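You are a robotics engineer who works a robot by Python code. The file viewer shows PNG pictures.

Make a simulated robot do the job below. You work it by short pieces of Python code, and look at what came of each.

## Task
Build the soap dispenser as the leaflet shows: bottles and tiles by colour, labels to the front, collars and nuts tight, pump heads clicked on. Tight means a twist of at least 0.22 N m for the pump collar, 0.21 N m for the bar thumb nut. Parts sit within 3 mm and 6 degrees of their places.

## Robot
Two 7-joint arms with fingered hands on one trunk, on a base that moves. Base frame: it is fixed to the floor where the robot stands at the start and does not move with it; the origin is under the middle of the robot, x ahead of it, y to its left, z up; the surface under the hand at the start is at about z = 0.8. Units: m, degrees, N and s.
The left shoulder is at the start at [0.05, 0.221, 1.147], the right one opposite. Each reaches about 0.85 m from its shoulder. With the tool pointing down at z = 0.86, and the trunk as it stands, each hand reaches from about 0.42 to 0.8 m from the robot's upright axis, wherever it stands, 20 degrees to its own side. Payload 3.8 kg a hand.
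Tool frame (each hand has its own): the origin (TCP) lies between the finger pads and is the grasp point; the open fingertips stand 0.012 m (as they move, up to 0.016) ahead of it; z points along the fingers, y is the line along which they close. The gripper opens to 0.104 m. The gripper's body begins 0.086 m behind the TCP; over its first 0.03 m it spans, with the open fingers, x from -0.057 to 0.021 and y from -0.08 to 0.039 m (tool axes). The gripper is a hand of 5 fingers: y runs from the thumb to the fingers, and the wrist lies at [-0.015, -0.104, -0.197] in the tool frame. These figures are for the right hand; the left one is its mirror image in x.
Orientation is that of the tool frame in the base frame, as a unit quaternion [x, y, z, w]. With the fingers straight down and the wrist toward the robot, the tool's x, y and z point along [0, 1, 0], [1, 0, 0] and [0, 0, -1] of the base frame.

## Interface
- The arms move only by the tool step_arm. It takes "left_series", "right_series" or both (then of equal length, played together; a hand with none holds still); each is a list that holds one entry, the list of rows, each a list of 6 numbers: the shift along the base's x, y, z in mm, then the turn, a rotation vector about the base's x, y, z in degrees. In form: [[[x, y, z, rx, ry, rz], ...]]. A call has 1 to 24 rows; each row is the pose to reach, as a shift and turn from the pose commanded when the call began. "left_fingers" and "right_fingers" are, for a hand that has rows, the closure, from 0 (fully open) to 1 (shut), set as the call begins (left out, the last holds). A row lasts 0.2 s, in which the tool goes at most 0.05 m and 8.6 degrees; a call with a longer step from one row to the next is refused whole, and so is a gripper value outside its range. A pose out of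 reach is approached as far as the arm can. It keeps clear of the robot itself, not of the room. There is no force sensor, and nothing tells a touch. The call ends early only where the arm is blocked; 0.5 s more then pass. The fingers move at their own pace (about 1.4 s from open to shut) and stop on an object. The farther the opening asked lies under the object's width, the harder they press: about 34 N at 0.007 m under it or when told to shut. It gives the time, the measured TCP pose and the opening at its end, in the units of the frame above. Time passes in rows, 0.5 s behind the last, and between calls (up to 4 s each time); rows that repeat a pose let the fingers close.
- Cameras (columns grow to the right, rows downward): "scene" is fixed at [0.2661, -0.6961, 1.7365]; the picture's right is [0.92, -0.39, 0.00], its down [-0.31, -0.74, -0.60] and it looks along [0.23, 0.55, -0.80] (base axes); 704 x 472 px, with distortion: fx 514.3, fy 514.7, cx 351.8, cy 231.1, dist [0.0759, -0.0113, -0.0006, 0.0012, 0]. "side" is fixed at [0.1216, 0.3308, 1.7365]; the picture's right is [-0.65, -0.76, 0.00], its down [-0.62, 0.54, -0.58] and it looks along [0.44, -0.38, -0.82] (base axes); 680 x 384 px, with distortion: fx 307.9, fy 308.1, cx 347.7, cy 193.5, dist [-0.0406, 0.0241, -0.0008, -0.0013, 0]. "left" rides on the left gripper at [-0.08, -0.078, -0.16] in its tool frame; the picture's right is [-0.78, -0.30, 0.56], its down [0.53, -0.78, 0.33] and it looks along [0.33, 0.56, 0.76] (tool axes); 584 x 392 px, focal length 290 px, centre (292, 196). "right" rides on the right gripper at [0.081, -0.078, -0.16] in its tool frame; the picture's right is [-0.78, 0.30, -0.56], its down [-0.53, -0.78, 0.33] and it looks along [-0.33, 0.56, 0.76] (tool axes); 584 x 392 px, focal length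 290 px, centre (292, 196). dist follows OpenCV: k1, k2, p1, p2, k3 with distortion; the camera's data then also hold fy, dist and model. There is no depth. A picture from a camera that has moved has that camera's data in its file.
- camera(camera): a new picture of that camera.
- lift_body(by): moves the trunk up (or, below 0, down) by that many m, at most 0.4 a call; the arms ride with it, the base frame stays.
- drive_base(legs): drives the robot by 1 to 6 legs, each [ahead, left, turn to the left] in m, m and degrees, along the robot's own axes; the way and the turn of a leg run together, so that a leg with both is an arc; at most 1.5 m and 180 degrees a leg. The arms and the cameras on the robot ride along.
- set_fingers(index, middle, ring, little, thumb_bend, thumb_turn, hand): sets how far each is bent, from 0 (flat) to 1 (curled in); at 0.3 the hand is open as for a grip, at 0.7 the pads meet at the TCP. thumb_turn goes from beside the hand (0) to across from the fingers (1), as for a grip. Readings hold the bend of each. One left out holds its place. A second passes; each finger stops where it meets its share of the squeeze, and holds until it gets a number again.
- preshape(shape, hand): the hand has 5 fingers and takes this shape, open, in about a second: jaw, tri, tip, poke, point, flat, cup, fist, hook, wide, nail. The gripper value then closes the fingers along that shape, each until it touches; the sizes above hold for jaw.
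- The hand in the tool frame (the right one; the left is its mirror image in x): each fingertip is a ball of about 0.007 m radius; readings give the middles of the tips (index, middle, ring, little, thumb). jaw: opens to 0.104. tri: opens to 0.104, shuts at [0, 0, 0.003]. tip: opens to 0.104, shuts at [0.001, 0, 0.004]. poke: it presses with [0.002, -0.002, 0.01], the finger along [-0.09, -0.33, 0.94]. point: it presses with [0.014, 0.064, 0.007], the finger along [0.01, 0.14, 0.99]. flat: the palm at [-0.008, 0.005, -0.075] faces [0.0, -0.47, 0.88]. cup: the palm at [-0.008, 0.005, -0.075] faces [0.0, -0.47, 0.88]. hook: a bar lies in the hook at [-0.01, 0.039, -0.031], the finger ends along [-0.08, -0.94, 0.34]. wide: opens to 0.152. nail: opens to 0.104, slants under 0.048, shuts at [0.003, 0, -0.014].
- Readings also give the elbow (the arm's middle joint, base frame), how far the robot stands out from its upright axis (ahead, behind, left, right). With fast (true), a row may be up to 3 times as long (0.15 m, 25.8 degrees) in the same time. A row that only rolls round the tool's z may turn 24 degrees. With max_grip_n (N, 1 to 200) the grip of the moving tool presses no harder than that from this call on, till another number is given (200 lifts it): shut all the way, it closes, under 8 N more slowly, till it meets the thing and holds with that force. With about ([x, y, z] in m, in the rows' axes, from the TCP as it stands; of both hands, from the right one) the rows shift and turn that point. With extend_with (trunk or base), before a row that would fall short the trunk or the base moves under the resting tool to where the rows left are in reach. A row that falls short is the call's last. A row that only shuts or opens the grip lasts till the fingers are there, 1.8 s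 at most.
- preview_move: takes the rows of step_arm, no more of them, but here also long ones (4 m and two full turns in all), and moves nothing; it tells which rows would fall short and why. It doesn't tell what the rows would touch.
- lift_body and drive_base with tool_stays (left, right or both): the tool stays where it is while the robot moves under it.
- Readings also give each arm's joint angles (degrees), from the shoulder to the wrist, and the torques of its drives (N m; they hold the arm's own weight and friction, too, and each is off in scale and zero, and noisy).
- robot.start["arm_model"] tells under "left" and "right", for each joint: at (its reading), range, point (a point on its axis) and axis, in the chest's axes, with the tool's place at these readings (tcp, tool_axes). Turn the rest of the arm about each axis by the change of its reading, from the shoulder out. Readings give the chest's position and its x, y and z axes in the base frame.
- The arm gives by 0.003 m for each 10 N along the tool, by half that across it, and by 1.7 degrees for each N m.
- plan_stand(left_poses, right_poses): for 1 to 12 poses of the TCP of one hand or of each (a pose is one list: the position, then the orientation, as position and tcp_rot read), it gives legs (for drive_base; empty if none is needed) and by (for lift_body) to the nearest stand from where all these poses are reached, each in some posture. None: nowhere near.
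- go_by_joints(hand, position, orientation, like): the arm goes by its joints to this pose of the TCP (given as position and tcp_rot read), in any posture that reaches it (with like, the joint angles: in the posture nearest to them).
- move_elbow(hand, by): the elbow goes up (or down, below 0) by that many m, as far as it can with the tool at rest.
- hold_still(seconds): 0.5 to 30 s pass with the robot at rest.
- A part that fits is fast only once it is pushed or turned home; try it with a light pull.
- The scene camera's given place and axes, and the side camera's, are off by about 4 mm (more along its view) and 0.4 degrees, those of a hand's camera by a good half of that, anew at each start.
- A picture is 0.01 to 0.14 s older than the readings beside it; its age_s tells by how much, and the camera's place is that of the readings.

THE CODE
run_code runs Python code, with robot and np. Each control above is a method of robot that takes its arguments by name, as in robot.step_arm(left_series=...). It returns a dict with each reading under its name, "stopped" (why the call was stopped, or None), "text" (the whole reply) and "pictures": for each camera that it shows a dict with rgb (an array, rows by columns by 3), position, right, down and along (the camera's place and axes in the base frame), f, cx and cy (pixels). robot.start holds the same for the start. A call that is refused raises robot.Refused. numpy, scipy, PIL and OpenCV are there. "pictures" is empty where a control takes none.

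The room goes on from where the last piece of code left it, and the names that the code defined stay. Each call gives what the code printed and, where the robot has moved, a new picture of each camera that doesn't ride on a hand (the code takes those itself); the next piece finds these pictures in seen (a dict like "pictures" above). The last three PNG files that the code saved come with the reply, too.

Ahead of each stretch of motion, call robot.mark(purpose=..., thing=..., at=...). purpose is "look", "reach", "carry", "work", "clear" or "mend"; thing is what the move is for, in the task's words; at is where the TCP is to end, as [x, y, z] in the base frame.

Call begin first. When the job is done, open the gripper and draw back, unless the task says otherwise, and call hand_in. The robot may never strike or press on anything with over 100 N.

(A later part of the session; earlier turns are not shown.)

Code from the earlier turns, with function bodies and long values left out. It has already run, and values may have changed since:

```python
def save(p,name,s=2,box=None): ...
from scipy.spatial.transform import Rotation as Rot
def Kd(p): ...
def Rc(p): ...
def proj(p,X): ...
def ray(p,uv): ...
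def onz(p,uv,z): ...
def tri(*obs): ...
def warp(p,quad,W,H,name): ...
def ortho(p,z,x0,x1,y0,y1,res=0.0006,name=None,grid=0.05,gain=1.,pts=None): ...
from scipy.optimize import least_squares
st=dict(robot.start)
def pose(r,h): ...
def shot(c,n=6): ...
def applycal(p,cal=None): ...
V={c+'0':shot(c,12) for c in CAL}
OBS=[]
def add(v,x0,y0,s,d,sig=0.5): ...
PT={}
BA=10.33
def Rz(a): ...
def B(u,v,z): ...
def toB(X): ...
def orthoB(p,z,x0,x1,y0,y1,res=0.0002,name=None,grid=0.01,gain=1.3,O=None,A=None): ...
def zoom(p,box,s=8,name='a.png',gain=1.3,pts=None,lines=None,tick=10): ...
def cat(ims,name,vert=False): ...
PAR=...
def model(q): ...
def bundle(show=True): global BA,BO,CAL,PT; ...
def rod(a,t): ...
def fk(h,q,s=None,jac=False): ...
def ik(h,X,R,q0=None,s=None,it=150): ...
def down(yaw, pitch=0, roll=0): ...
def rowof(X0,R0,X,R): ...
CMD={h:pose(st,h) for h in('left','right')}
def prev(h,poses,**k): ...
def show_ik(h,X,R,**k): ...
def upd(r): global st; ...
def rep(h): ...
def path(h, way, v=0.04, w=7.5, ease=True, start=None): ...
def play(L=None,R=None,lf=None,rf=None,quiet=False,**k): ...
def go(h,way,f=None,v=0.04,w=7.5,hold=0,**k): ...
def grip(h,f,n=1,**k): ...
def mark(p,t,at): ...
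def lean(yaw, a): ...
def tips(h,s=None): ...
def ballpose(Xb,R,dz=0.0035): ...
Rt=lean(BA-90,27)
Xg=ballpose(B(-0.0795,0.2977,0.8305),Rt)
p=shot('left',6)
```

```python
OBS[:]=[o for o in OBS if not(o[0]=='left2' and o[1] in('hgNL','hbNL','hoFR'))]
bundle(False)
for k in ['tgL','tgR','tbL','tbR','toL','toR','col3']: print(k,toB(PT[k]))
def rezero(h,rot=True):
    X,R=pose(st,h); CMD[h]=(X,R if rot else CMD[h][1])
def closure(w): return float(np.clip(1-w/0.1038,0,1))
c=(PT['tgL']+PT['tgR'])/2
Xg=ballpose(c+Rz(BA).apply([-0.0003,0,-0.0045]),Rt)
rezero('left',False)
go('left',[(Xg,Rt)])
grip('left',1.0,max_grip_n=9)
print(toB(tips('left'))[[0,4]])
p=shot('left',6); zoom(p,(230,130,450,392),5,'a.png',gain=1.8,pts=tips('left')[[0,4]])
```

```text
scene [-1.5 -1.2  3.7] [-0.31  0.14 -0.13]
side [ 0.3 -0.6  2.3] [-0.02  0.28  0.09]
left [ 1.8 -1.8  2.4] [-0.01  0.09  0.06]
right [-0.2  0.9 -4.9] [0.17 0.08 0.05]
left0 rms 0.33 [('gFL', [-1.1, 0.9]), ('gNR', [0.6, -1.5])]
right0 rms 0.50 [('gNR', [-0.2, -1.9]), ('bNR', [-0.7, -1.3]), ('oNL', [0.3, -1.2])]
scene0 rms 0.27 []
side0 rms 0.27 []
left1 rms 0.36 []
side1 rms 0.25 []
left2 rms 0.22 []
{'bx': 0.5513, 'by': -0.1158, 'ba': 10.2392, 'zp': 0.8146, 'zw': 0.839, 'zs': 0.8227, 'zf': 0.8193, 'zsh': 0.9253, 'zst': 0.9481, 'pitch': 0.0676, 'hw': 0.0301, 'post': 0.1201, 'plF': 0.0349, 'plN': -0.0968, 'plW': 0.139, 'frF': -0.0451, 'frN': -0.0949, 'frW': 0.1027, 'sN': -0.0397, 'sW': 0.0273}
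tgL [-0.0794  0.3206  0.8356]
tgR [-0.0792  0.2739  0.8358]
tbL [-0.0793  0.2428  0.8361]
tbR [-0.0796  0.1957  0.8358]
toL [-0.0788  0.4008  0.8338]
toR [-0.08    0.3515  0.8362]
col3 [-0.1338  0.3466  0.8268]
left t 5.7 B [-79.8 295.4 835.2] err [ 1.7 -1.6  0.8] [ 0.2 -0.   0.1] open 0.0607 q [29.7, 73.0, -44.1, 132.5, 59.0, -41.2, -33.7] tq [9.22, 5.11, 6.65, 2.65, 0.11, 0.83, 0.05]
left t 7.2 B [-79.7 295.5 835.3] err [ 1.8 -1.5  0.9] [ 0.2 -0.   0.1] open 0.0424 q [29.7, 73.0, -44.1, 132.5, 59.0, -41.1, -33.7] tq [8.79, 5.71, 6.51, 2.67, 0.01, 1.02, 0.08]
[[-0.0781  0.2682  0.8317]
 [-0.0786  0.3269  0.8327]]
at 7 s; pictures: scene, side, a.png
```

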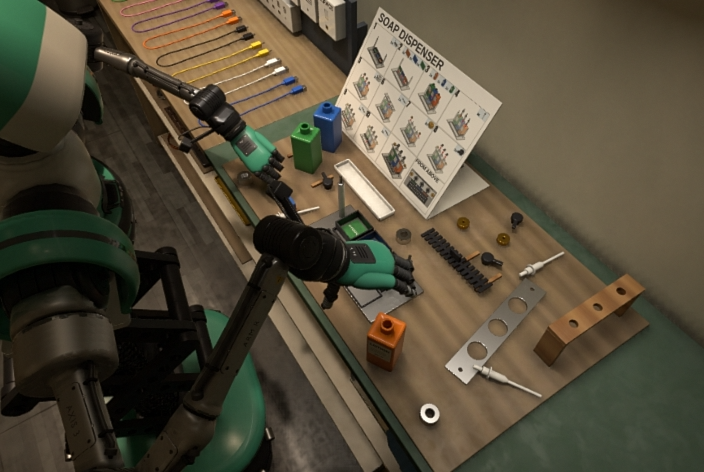

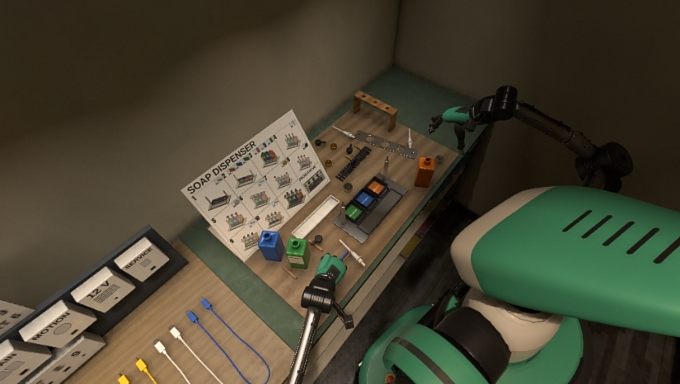

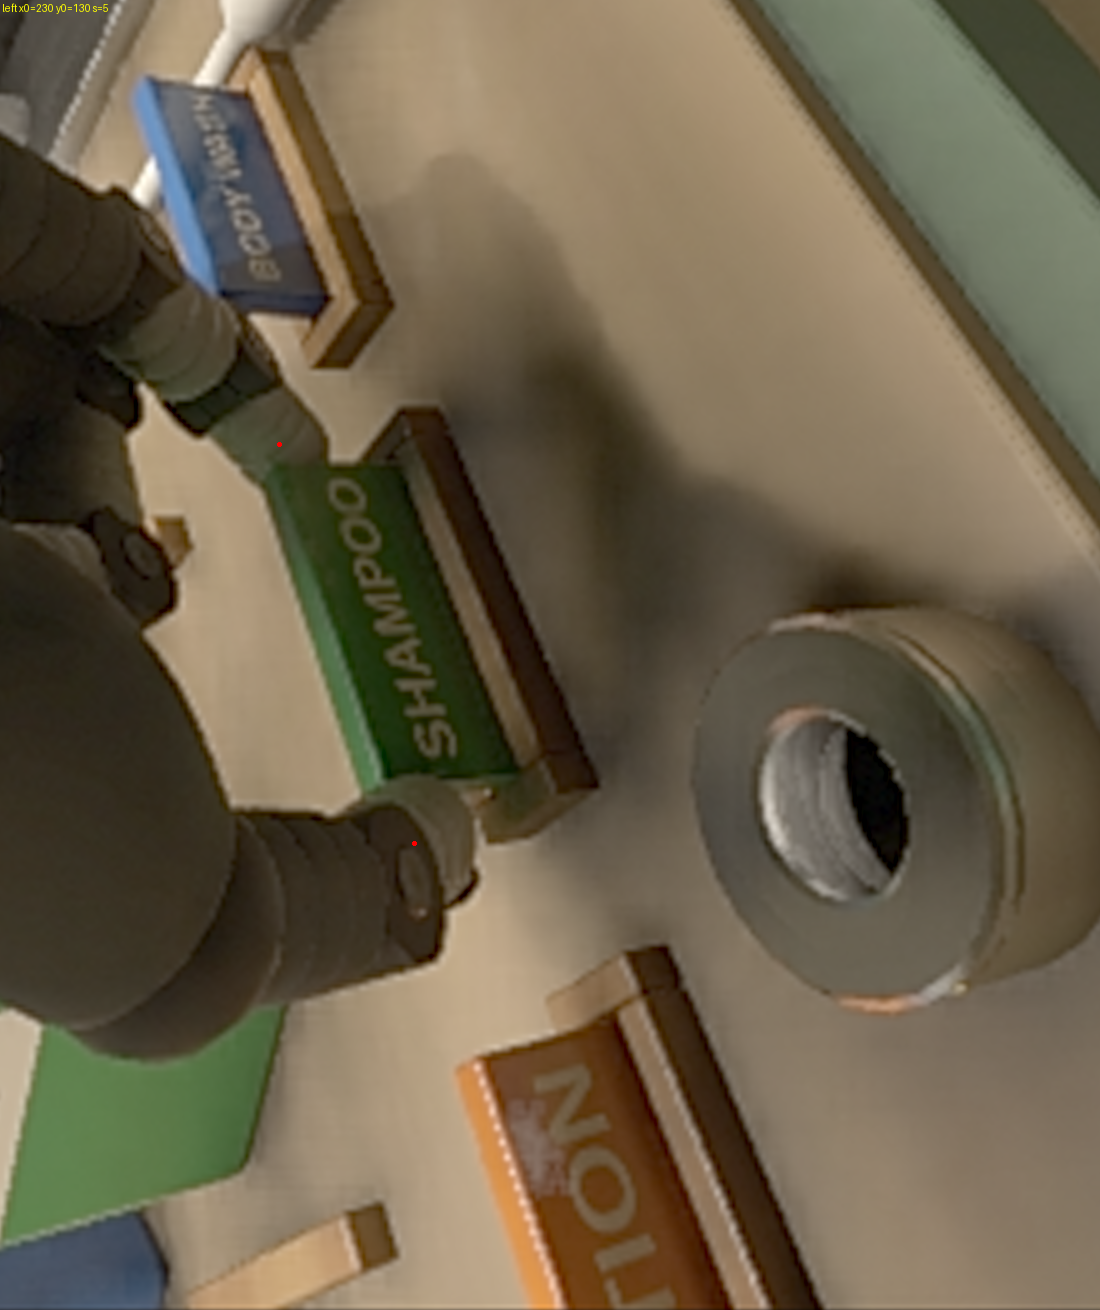

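```python
CMD['left']=(CMD['left'][0]+np.array([0.0026,-0.0001,0.0009]),CMD['left'][1])
def inhand(h,Xo,Ro):
    X,R=pose(st,h); return R.inv().apply(np.asarray(Xo)-X),R.inv()*Ro
def toolfor(H,Xo,Ro):
    R=Ro*H[1].inv(); return np.asarray(Xo)-R.apply(H[0]),R
def objpose(h,H,s=None):
    X,R=pose(s or st,h); return X+R.apply(H[0]),R*H[1]
def boxlines(X,R,sx,sy,z0,z1):
    c=[[sx,sy],[sx,-sy],[-sx,-sy],[-sx,sy],[sx,sy]]
    L=[[X+R.apply([a,b,z]) for a,b in c] for z in(z0,z1)]
    return L+[[L[0][i],L[1][i]] for i in range(4)]
def Ry(a): return Rot.from_euler('y',a,degrees=True)
def Rx(a): return Rot.from_euler('x',a,degrees=True)
ZT=0.8098; TH=0.026
H=inhand('left',c-[0,0,TH],Rz(BA))
Rtile=Rz(BA)*Ry(-10)
def slotpose(H,v,z,u=-0.0335,tilt=10): return toolfor(H,B(u,v,z),Rz(BA)*Ry(-tilt))
mark('carry','green tile',slotpose(H,0.0678,0.817)[0])
X0=CMD['left'][0]
go('left',[(X0+[0,0,0.015],Rt),(X0+[0,0,0.042],Rt),slotpose(H,0.12,0.855,-0.065,8),slotpose(H,0.0678,0.842,-0.037),slotpose(H,0.0678,0.829,-0.0345)],v=0.03)
def slotlines(v,z=None):
    z=PAR['zs'] if z is None else z
    return [[B(-0.0296,v+0.0249,z),B(-0.0378,v+0.0249,z),B(-0.0378,v-0.0249,z),B(-0.0296,v-0.0249,z)]]
def tileview(v):
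    p=shot('left',8); Xo,Ro=objpose('left',H); print('tile bottom',toB(Xo),(Rz(-BA)*Ro).as_rotvec(degrees=True))
    a=zoom(p,(250,190,380,330),7,None,gain=2.2); b=zoom(p,(250,190,380,330),7,None,gain=2.2,lines=boxlines(Xo,Ro,0.0029,0.0235,0,TH)+slotlines(v))
    cat([a,b],'a.png'); return p
p=tileview(0.0678)
```

```text
left t 10.1 B [-38.3  66.  854.6] err [1.1 0.1 0.5] [ 0.2  0.1 -0.2] open 0.0411 q [47.8, 23.6, -60.4, 111.2, 24.3, -62.9, -22.1] tq [13.05, -1.29, 5.92, 5.08, -0.4, 0.92, 0.09]
tile bottom [-0.0335  0.0678  0.8295] [ 0.2319 -9.9678 -0.1833]
at 10 s; pictures: scene, side, a.png
```

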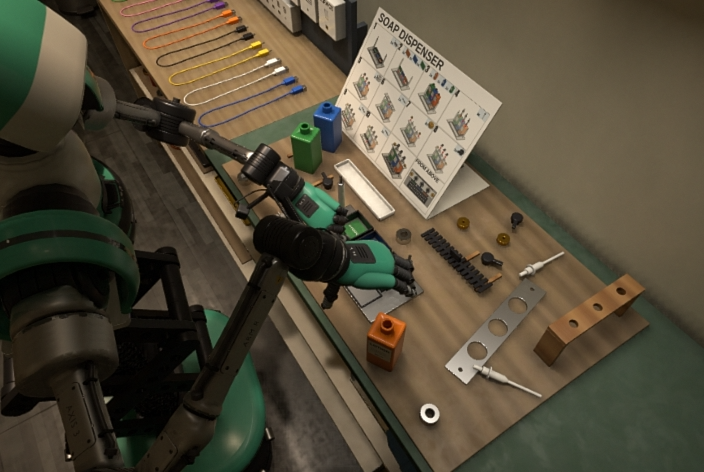

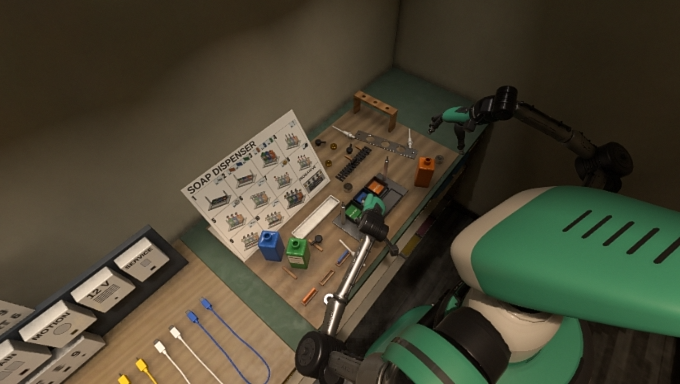

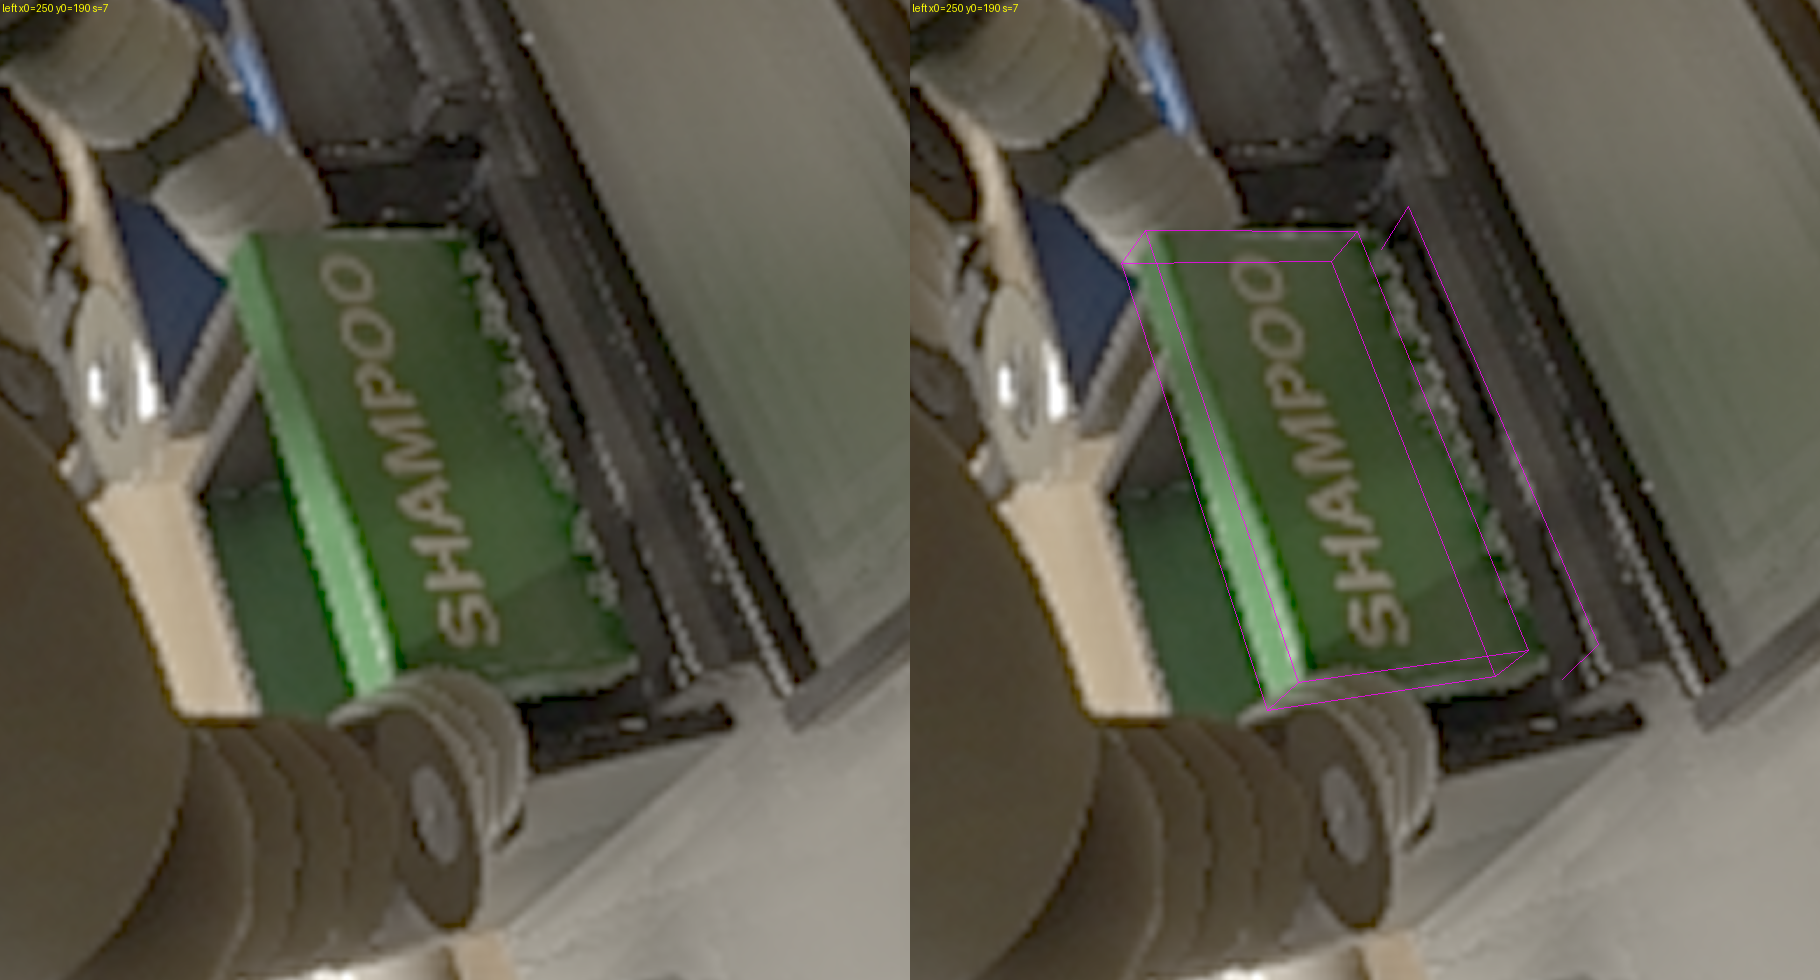

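```python
def fitpose(obs,X0,R0,sp=0.002,sr=3,sig=0.4):
    # obs: list of (picture, local point, pixel)
    sp=np.broadcast_to(sp,3);sr=np.broadcast_to(sr,3)
    def res(x):
        R=R0*Rot.from_rotvec(x[3:]);X=X0+R0.apply(x[:3])
        return np.concatenate([(proj(p,X+R.apply(l))-u)/sig for p,l,u in obs]+[x[:3]/sp,x[3:]/np.radians(sr)])
    s=least_squares(res,np.zeros(6),x_scale=0.001)
    print('fit',(s.x[:3]*1000).round(1),np.degrees(s.x[3:]).round(1),'res px',(s.fun[:-6]*sig).round(1))
    return X0+R0.apply(s.x[:3]),R0*Rot.from_rotvec(s.x[3:])
def px(X,Y,x0=250,y0=190,s=7): return np.array([x0+X/s,y0+Y/s])
Xo,Ro=objpose('left',H)
Xo,Ro=fitpose([(p,[-.0029,-.0235,TH],px(250,233)),(p,[-.0029,-.0235,0],px(467,238)),(p,[-.0029,.0235,0],px(638,660)),(p,[.0029,-.0235,TH],px(227,263)),(p,[-.0029,.0235,TH],px(400,680))],Xo,Ro,sr=[3,8,3])
print(toB(Xo),(Rz(-BA)*Ro).as_rotvec(degrees=True))
def baselines():
    q=PAR;L=[]
    for v in(q['pitch'],0,-q['pitch']):
        L+=boxlines(B(0,v,0),Rz(BA),q['hw'],q['hw'],q['zp'],q['zw'])
        L+=boxlines(B(-0.0349,v,0),Rz(BA),0.0051,q['sW'],q['zp'],q['zs'])
    L+=boxlines(B((q['frF']+q['frN'])/2,0,0),Rz(BA),(q['frF']-q['frN'])/2,q['frW'],q['zp'],q['zf'])
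    return L
a=zoom(p,(230,120,400,330),5,None,gain=3); b=zoom(p,(230,120,400,330),5,None,gain=3,lines=boxlines(Xo,Ro,0.0029,0.0235,0,TH)+baselines())
cat([a,b],'a.png')
V['left3']=p
zoom(shot('right',8),(0,40,130,190),8,'b.png',gain=2,lines=boxlines(Xo,Ro,0.0029,0.0235,0,TH)+slotlines(0.0678))
```

```text
fit [-2.1  2.   0.1] [ 1.9 -0.2  1.5] res px [ 0.2 -0.3 -0.1  0.1 -0.3 -0.3  0.1  0.3  0.   0.2]
[-0.0356  0.0698  0.8292] [  1.9606 -10.22     1.5238]
at 10 s; pictures: a.png, b.png
```

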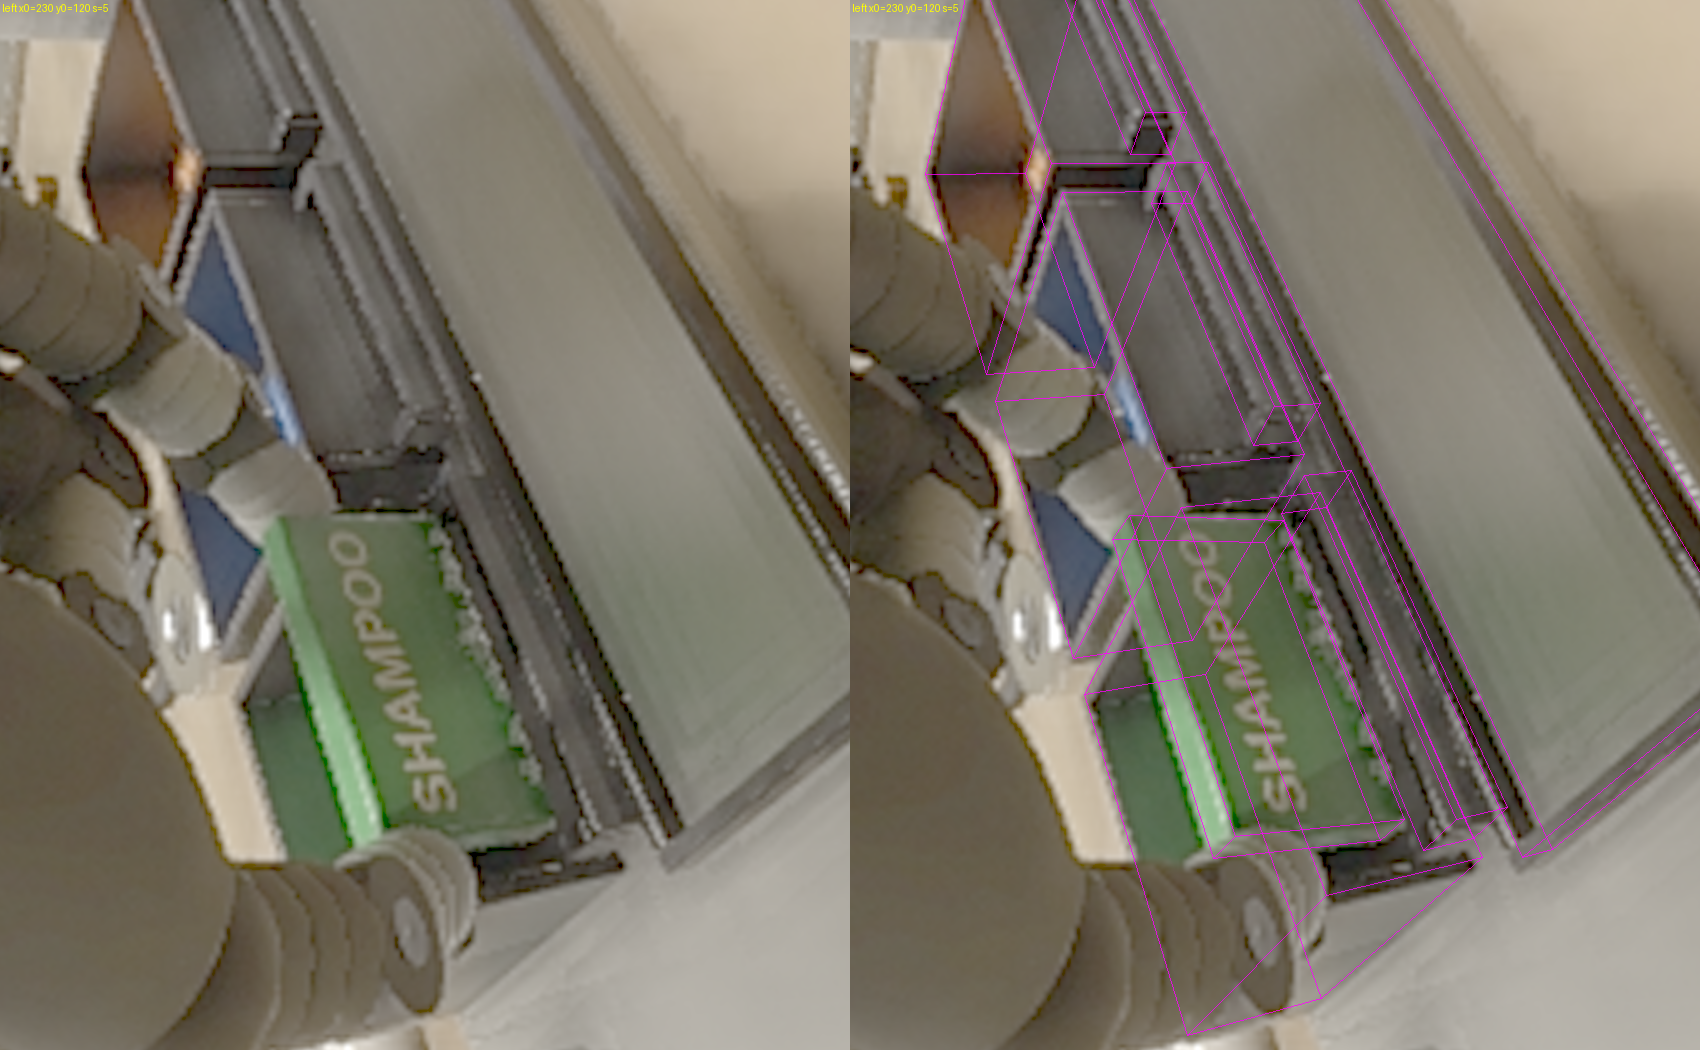

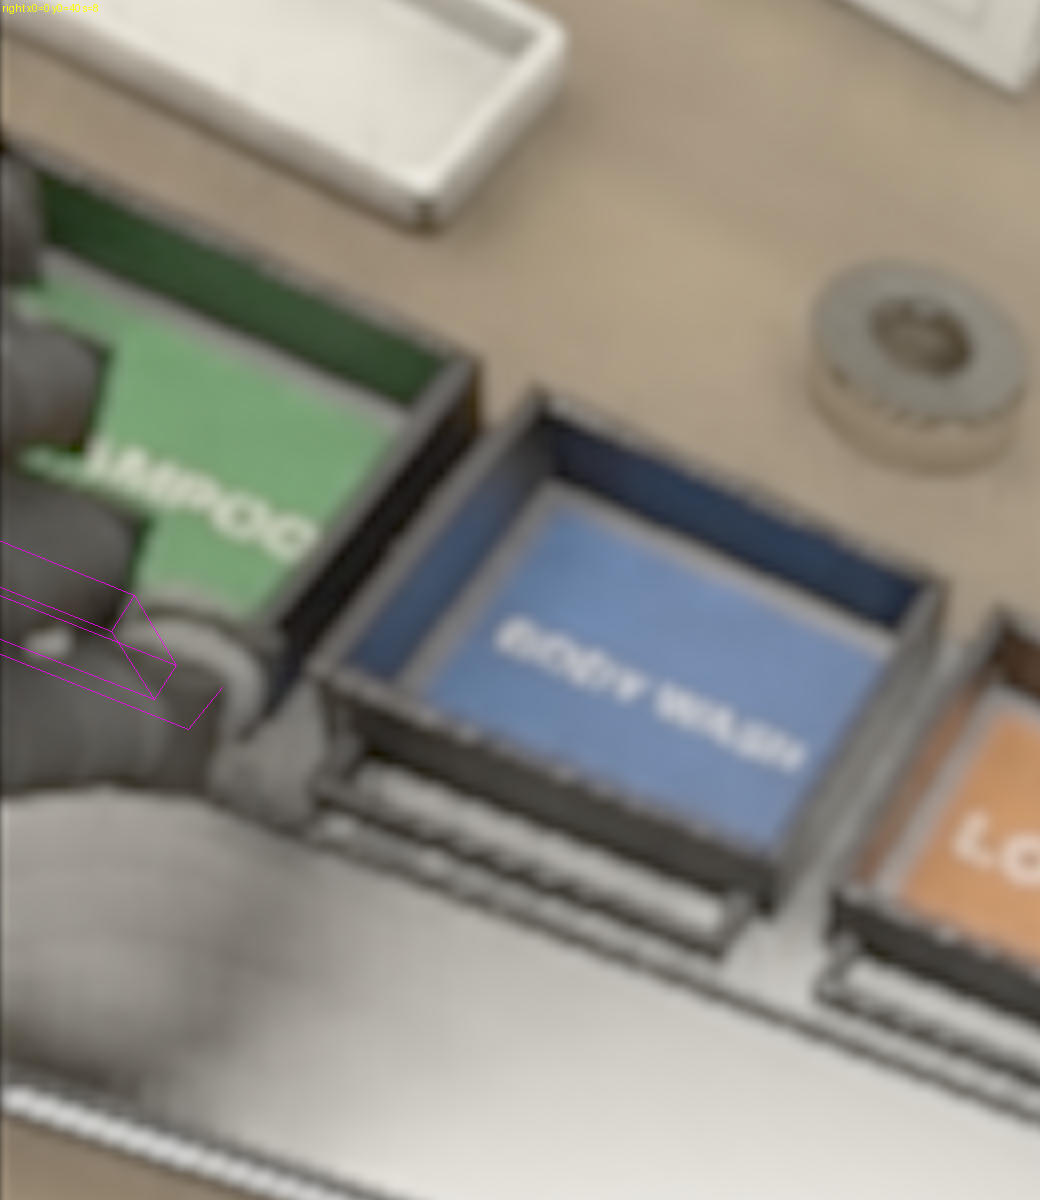

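```python
TH=0.027
Xo,Ro=objpose('left',H)
Xo,Ro=fitpose([(p,[-.003,-.024,TH],px(250,233)),(p,[-.003,-.024,0],px(467,238)),(p,[-.003,.024,0],px(638,660)),(p,[.003,-.024,TH],px(227,263)),(p,[-.003,.024,TH],px(400,680))],Xo,Ro,sp=[.0012,.0007,.0015],sr=[2,8,2])
print(toB(Xo),(Rz(-BA)*Ro).as_rotvec(degrees=True))
H=inhand('left',Xo,Ro)
def bias(h): return CMD[h][0]-pose(st,h)[0]
b=bias('left')
way=[slotpose(H,0.0682,z,-0.0333,9) for z in(0.8255,0.8225,0.8195)]
play(L=[(X+b*0.7,R) for X,R in way])
p=tileview(0.0678); print(toB(tips('left'))[[0,4]])
```

```text
fit [ 0.8  0.6 -2.6] [ 1.8 -1.   1.5] res px [ 0.1 -0.5  0.1  0.1  0.  -0.2 -0.3  0.2 -0.   0.3]
[-0.0322  0.0684  0.8271] [  1.8606 -10.923    1.4212]
left t 11.1 B [-38.5  66.3 847.6] err [ 0.8 -0.3  0.6] [ 0.1 -0.3  0.2] open 0.0412 q [47.3, 24.6, -59.6, 110.2, 27.8, -59.7, -23.8] tq [12.44, -1.08, 5.46, 3.67, -0.31, 0.7, 0.12]
tile bottom [-0.0332  0.0678  0.8198] [ 0.0519 -9.2699  0.2188]
[[-0.0371  0.0389  0.845 ]
 [-0.0362  0.0976  0.8443]]
at 11 s; pictures: scene, side, a.png
```

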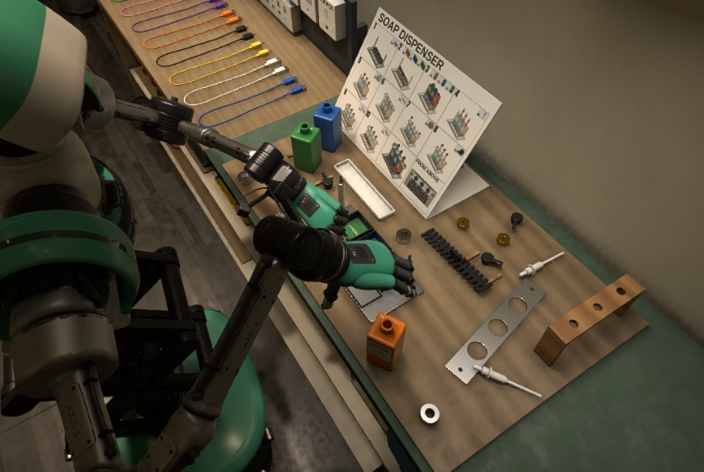

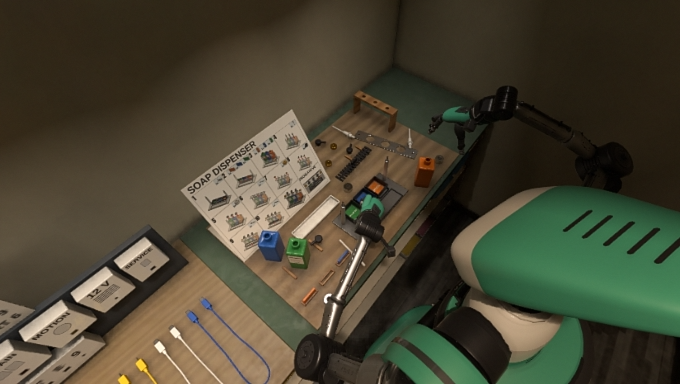

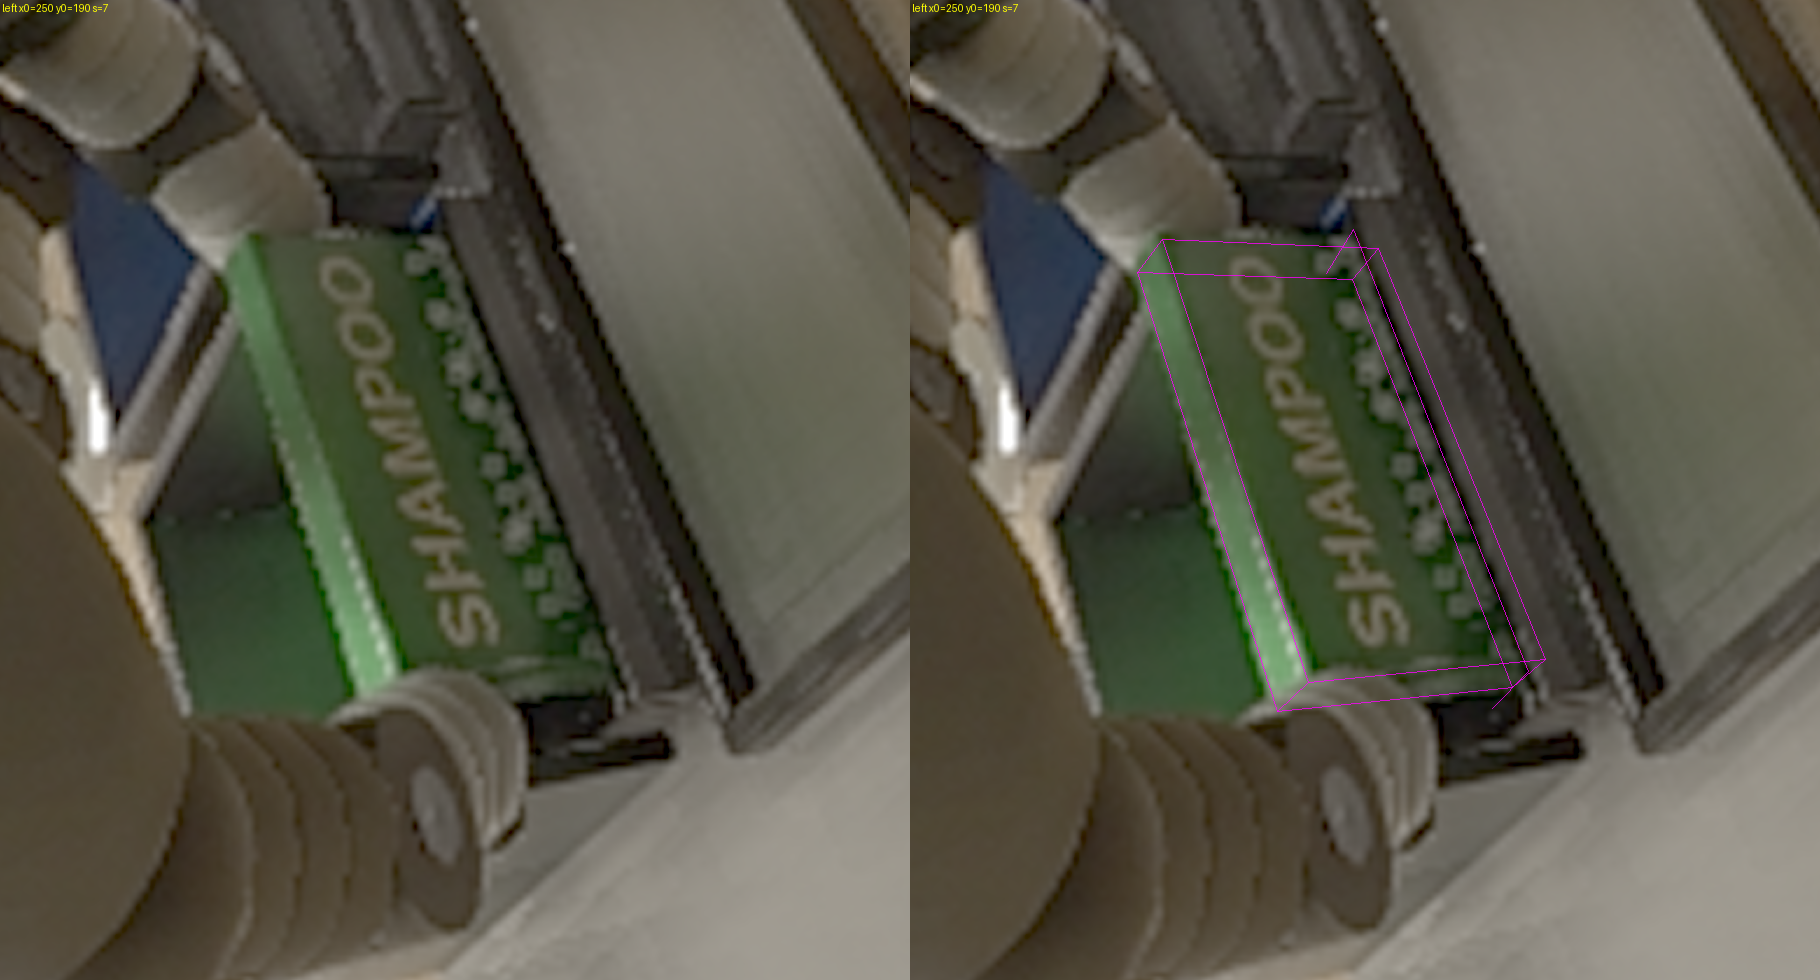

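```python
X,R=CMD['left']
play(L=[(X-[0,0,0.0028],R)])
mark('clear','green tile',X+[0,0,0.03])
grip('left',0.42,n=1)
X,R=CMD['left']
go('left',[(X+Rz(BA).apply([-0.008,0,0.03]),R)],v=0.02)
p=shot('left',8)
zoom(p,(250,160,420,340),6,'a.png',gain=2.2,lines=boxlines(B(-0.0337,0.0678,PAR['zp']),Rz(BA),0.003,0.024,0,TH))
zoom(shot('right',8),(0,40,130,190),8,'b.png',gain=2)
```

```text
left t 11.6 B [-39.9  66.  847.6] err [-0.5 -0.8  3.4] [-0.1 -0.4  0.2] open 0.0411 q [46.9, 24.7, -59.7, 110.3, 27.5, -59.2, -23.8] tq [11.04, 0.36, 4.94, 2.74, -0.27, 0.3, 0.19]
left t 13.1 B [-38.2  67.9 843.9] err [ 0.8  1.3 -0.3] [-0.  -0.1  0.2] open 0.0607 q [46.9, 24.8, -59.8, 110.0, 27.6, -59.1, -23.9] tq [14.35, -1.87, 6.05, 4.34, -0.32, 1.06, 0.12]
left t 13.9 B [-47.8  66.8 875.2] err [-0.5 -0.1  1. ] [ 0.1 -0.3  0.2] open 0.0618 q [48.8, 24.4, -58.6, 113.6, 28.9, -63.9, -22.7] tq [13.62, -1.34, 6.18, 4.2, -0.21, 0.85, 0.1]
at 14 s; pictures: scene, side, a.png, b.png
```

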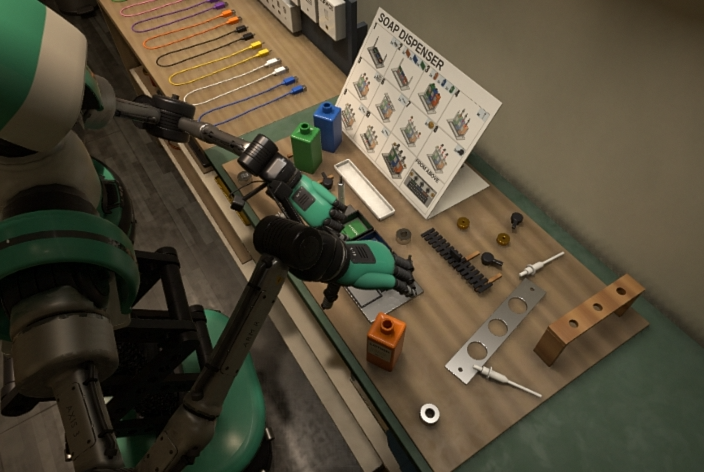

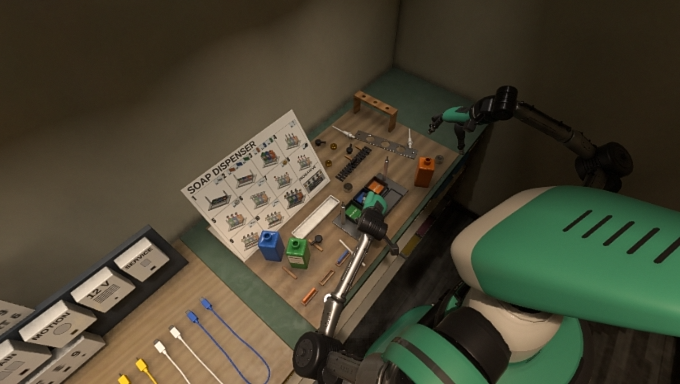

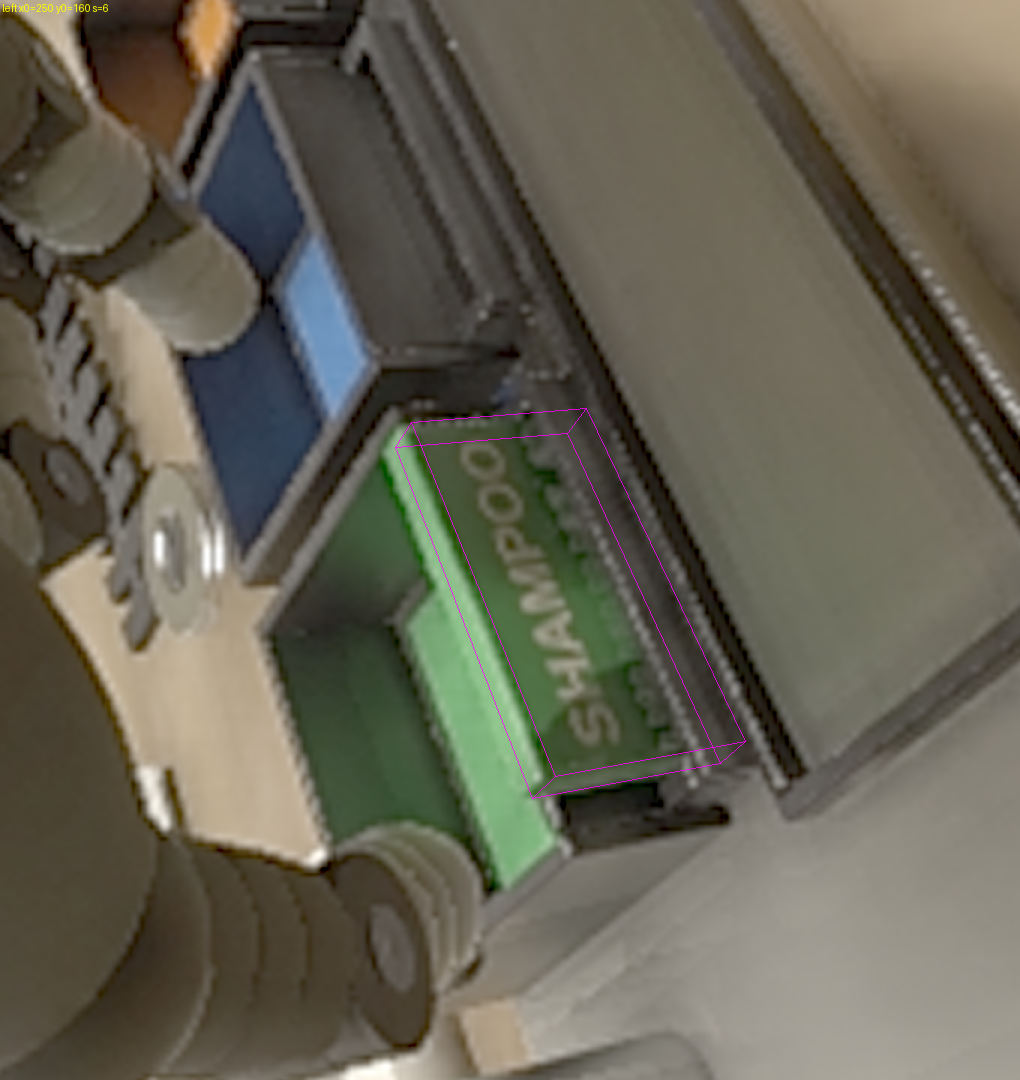

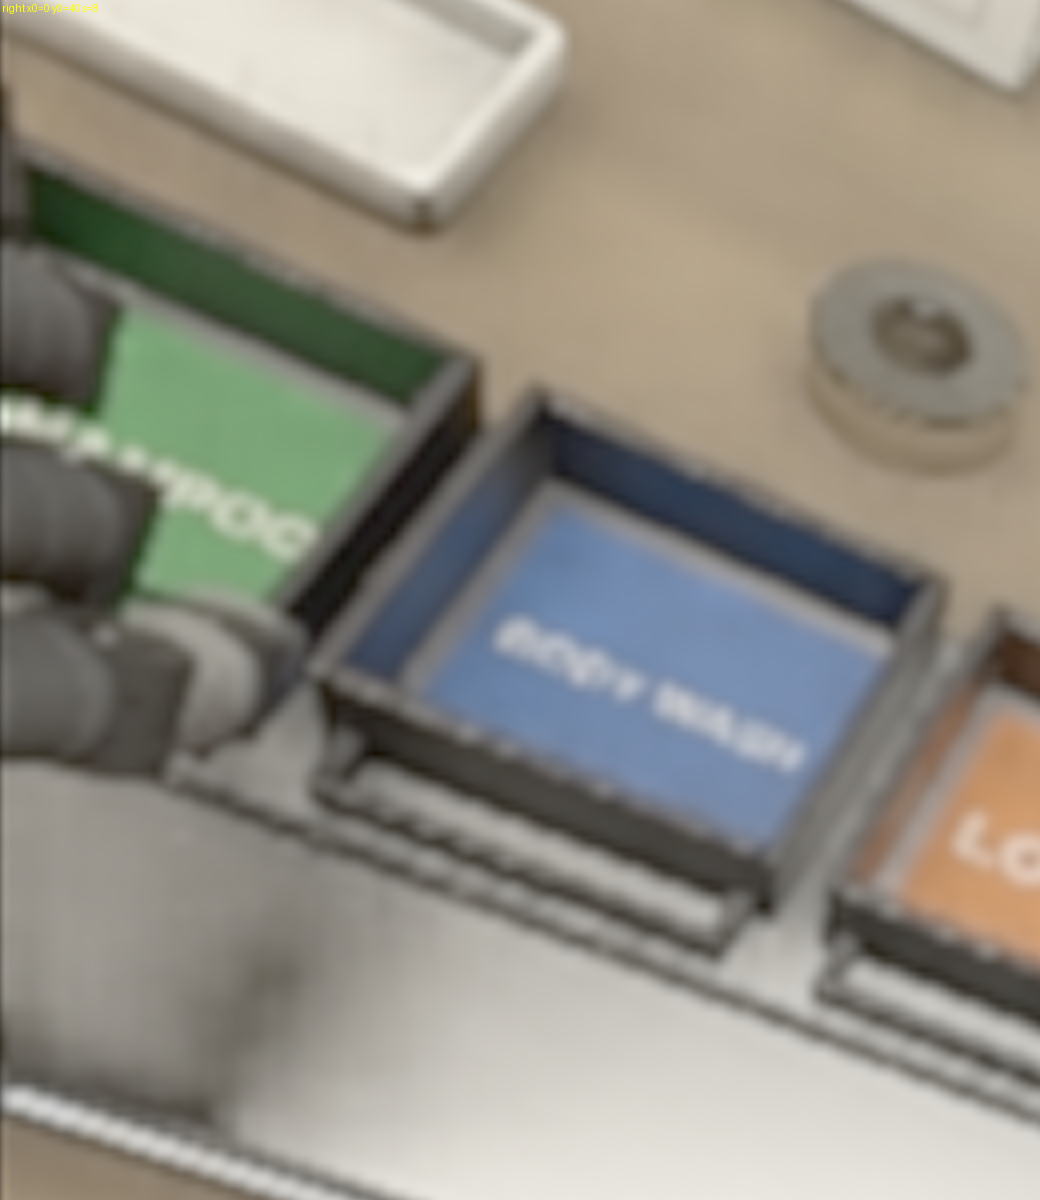

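```python
def settle(h,Xt,tol=0.0012,k=0.7):
    e=pose(st,h)[0]-Xt
    if np.linalg.norm(e)>tol:
        play(**{('L' if h=='left' else 'R'):[(CMD[h][0]-k*e,CMD[h][1])]})
c=(PT['tbL']+PT['tbR'])/2
Xg=ballpose(c+Rz(BA).apply([-0.0005,-0.0012,-0.0052]),Rt)
mark('reach','blue tile',Xg)
go('left',[(B(-0.075,0.15,0.878),Rt),(Xg+[0,0,0.035],Rt),(Xg+[0.0005,0,0],Rt)],f=0.41,v=0.035,hold=1)
print(toB(tips('left'))[[0,4]],toB(c))
p=shot('left',6); zoom(p,(250,190,380,330),6,'a.png',gain=2,pts=tips('left')[[0,4]],lines=boxlines(c-[0,0,0.0262],Rz(BA),0.003,0.024,0,TH))
```

```text
left t 15.8 B [-82.  220.6 834.8] err [-1.4  2.4  0.9] [ 0.1 -0.2 -0.1] open 0.0615 q [34.7, 54.7, -48.6, 129.9, 46.1, -54.2, -26.7] tq [10.52, 2.83, 6.24, 4.11, -0.1, 0.91, 0.09]
[[-0.0798  0.1835  0.831 ]
 [-0.0811  0.2586  0.8319]] [-0.0795  0.2192  0.836 ]
at 16 s; pictures: scene, side, a.png
```

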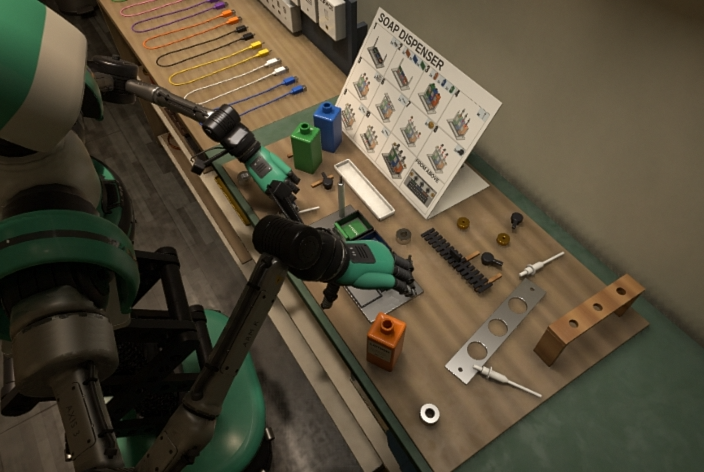

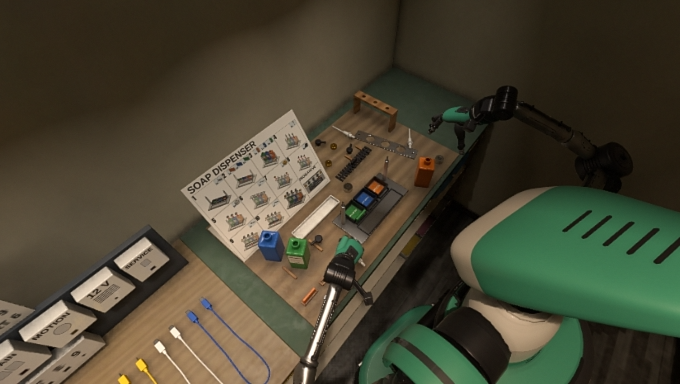

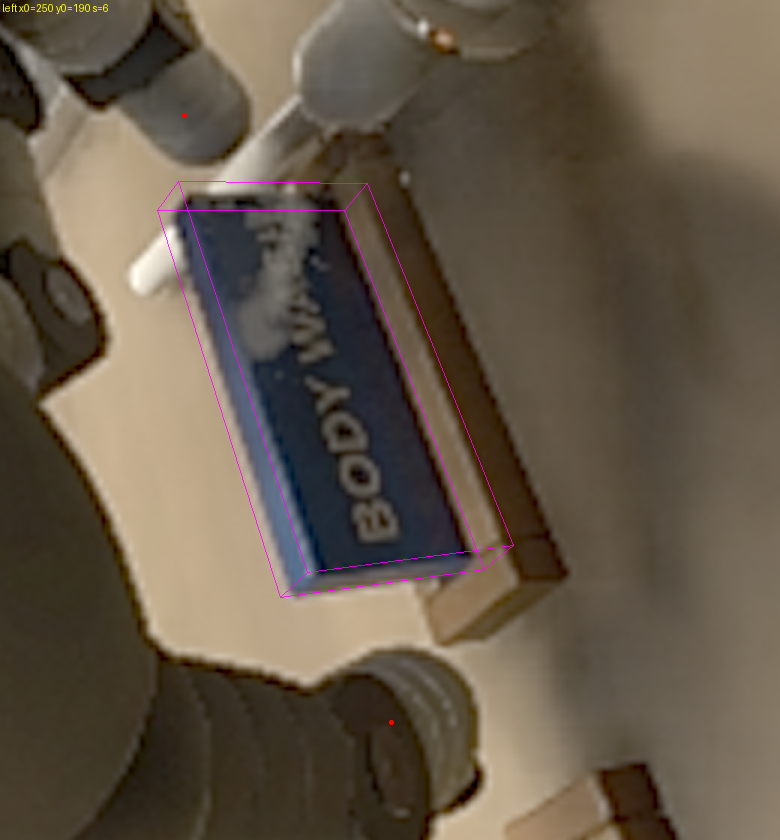

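```python
TH=0.026
X,R=CMD['left']
play(L=[(X+[0.0008,-0.0015,-0.0005],R)])
grip('left',1.0)
print(toB(tips('left'))[[0,4]])
H=inhand('left',c-[0,0,TH],Rz(BA))
mark('carry','blue tile',slotpose(H,0,0.819)[0])
X0=CMD['left'][0]
go('left',[(X0+[0,0,0.015],Rt),(X0+[0,0,0.045],Rt),slotpose(H,0.04,0.857,-0.06,8),slotpose(H,0,0.844,-0.038),slotpose(H,0,0.829,-0.035)],v=0.03)
def tileview(v):
    p=shot('left',8); Xo,Ro=objpose('left',H); print('tile bottom',toB(Xo),(Rz(-BA)*Ro).as_rotvec(degrees=True))
    a=zoom(p,(250,190,380,330),7,None,gain=2.2); b=zoom(p,(250,190,380,330),7,None,gain=2.2,lines=boxlines(Xo,Ro,0.0029,0.0235,0,TH)+slotlines(v))
    cat([a,b],'a.png'); return p
p=tileview(0)
```

```text
left t 16.3 B [-81.  218.4 834.2] err [-0.8  1.9  0.8] [ 0.1 -0.2 -0.2] open 0.0615 q [34.9, 54.1, -48.9, 129.4, 45.8, -54.3, -26.8] tq [10.62, 2.72, 6.34, 3.88, -0.09, 1.02, 0.05]
left t 17.8 B [-80.9 218.4 834.2] err [-0.7  1.9  0.8] [ 0.1 -0.2 -0.1] open 0.0429 q [34.9, 54.1, -48.9, 129.4, 45.8, -54.3, -26.8] tq [10.38, 3.11, 6.35, 3.8, -0.04, 0.94, 0.11]
[[-0.079   0.1905  0.8305]
 [-0.0797  0.2495  0.8313]]
left t 20.4 B [-41.6  -0.3 852.8] err [-1.1  0.4  0.2] [ 0.2 -0.  -0. ] open 0.0423 q [51.8, 11.7, -64.3, 99.9, 20.4, -62.7, -19.6] tq [13.87, -3.06, 5.67, 5.26, -0.45, 0.95, 0.14]
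tile bottom [-0.036   0.0007  0.8292] [  0.1797 -10.072   -0.0571]
at 20 s; pictures: scene, side, a.png
```

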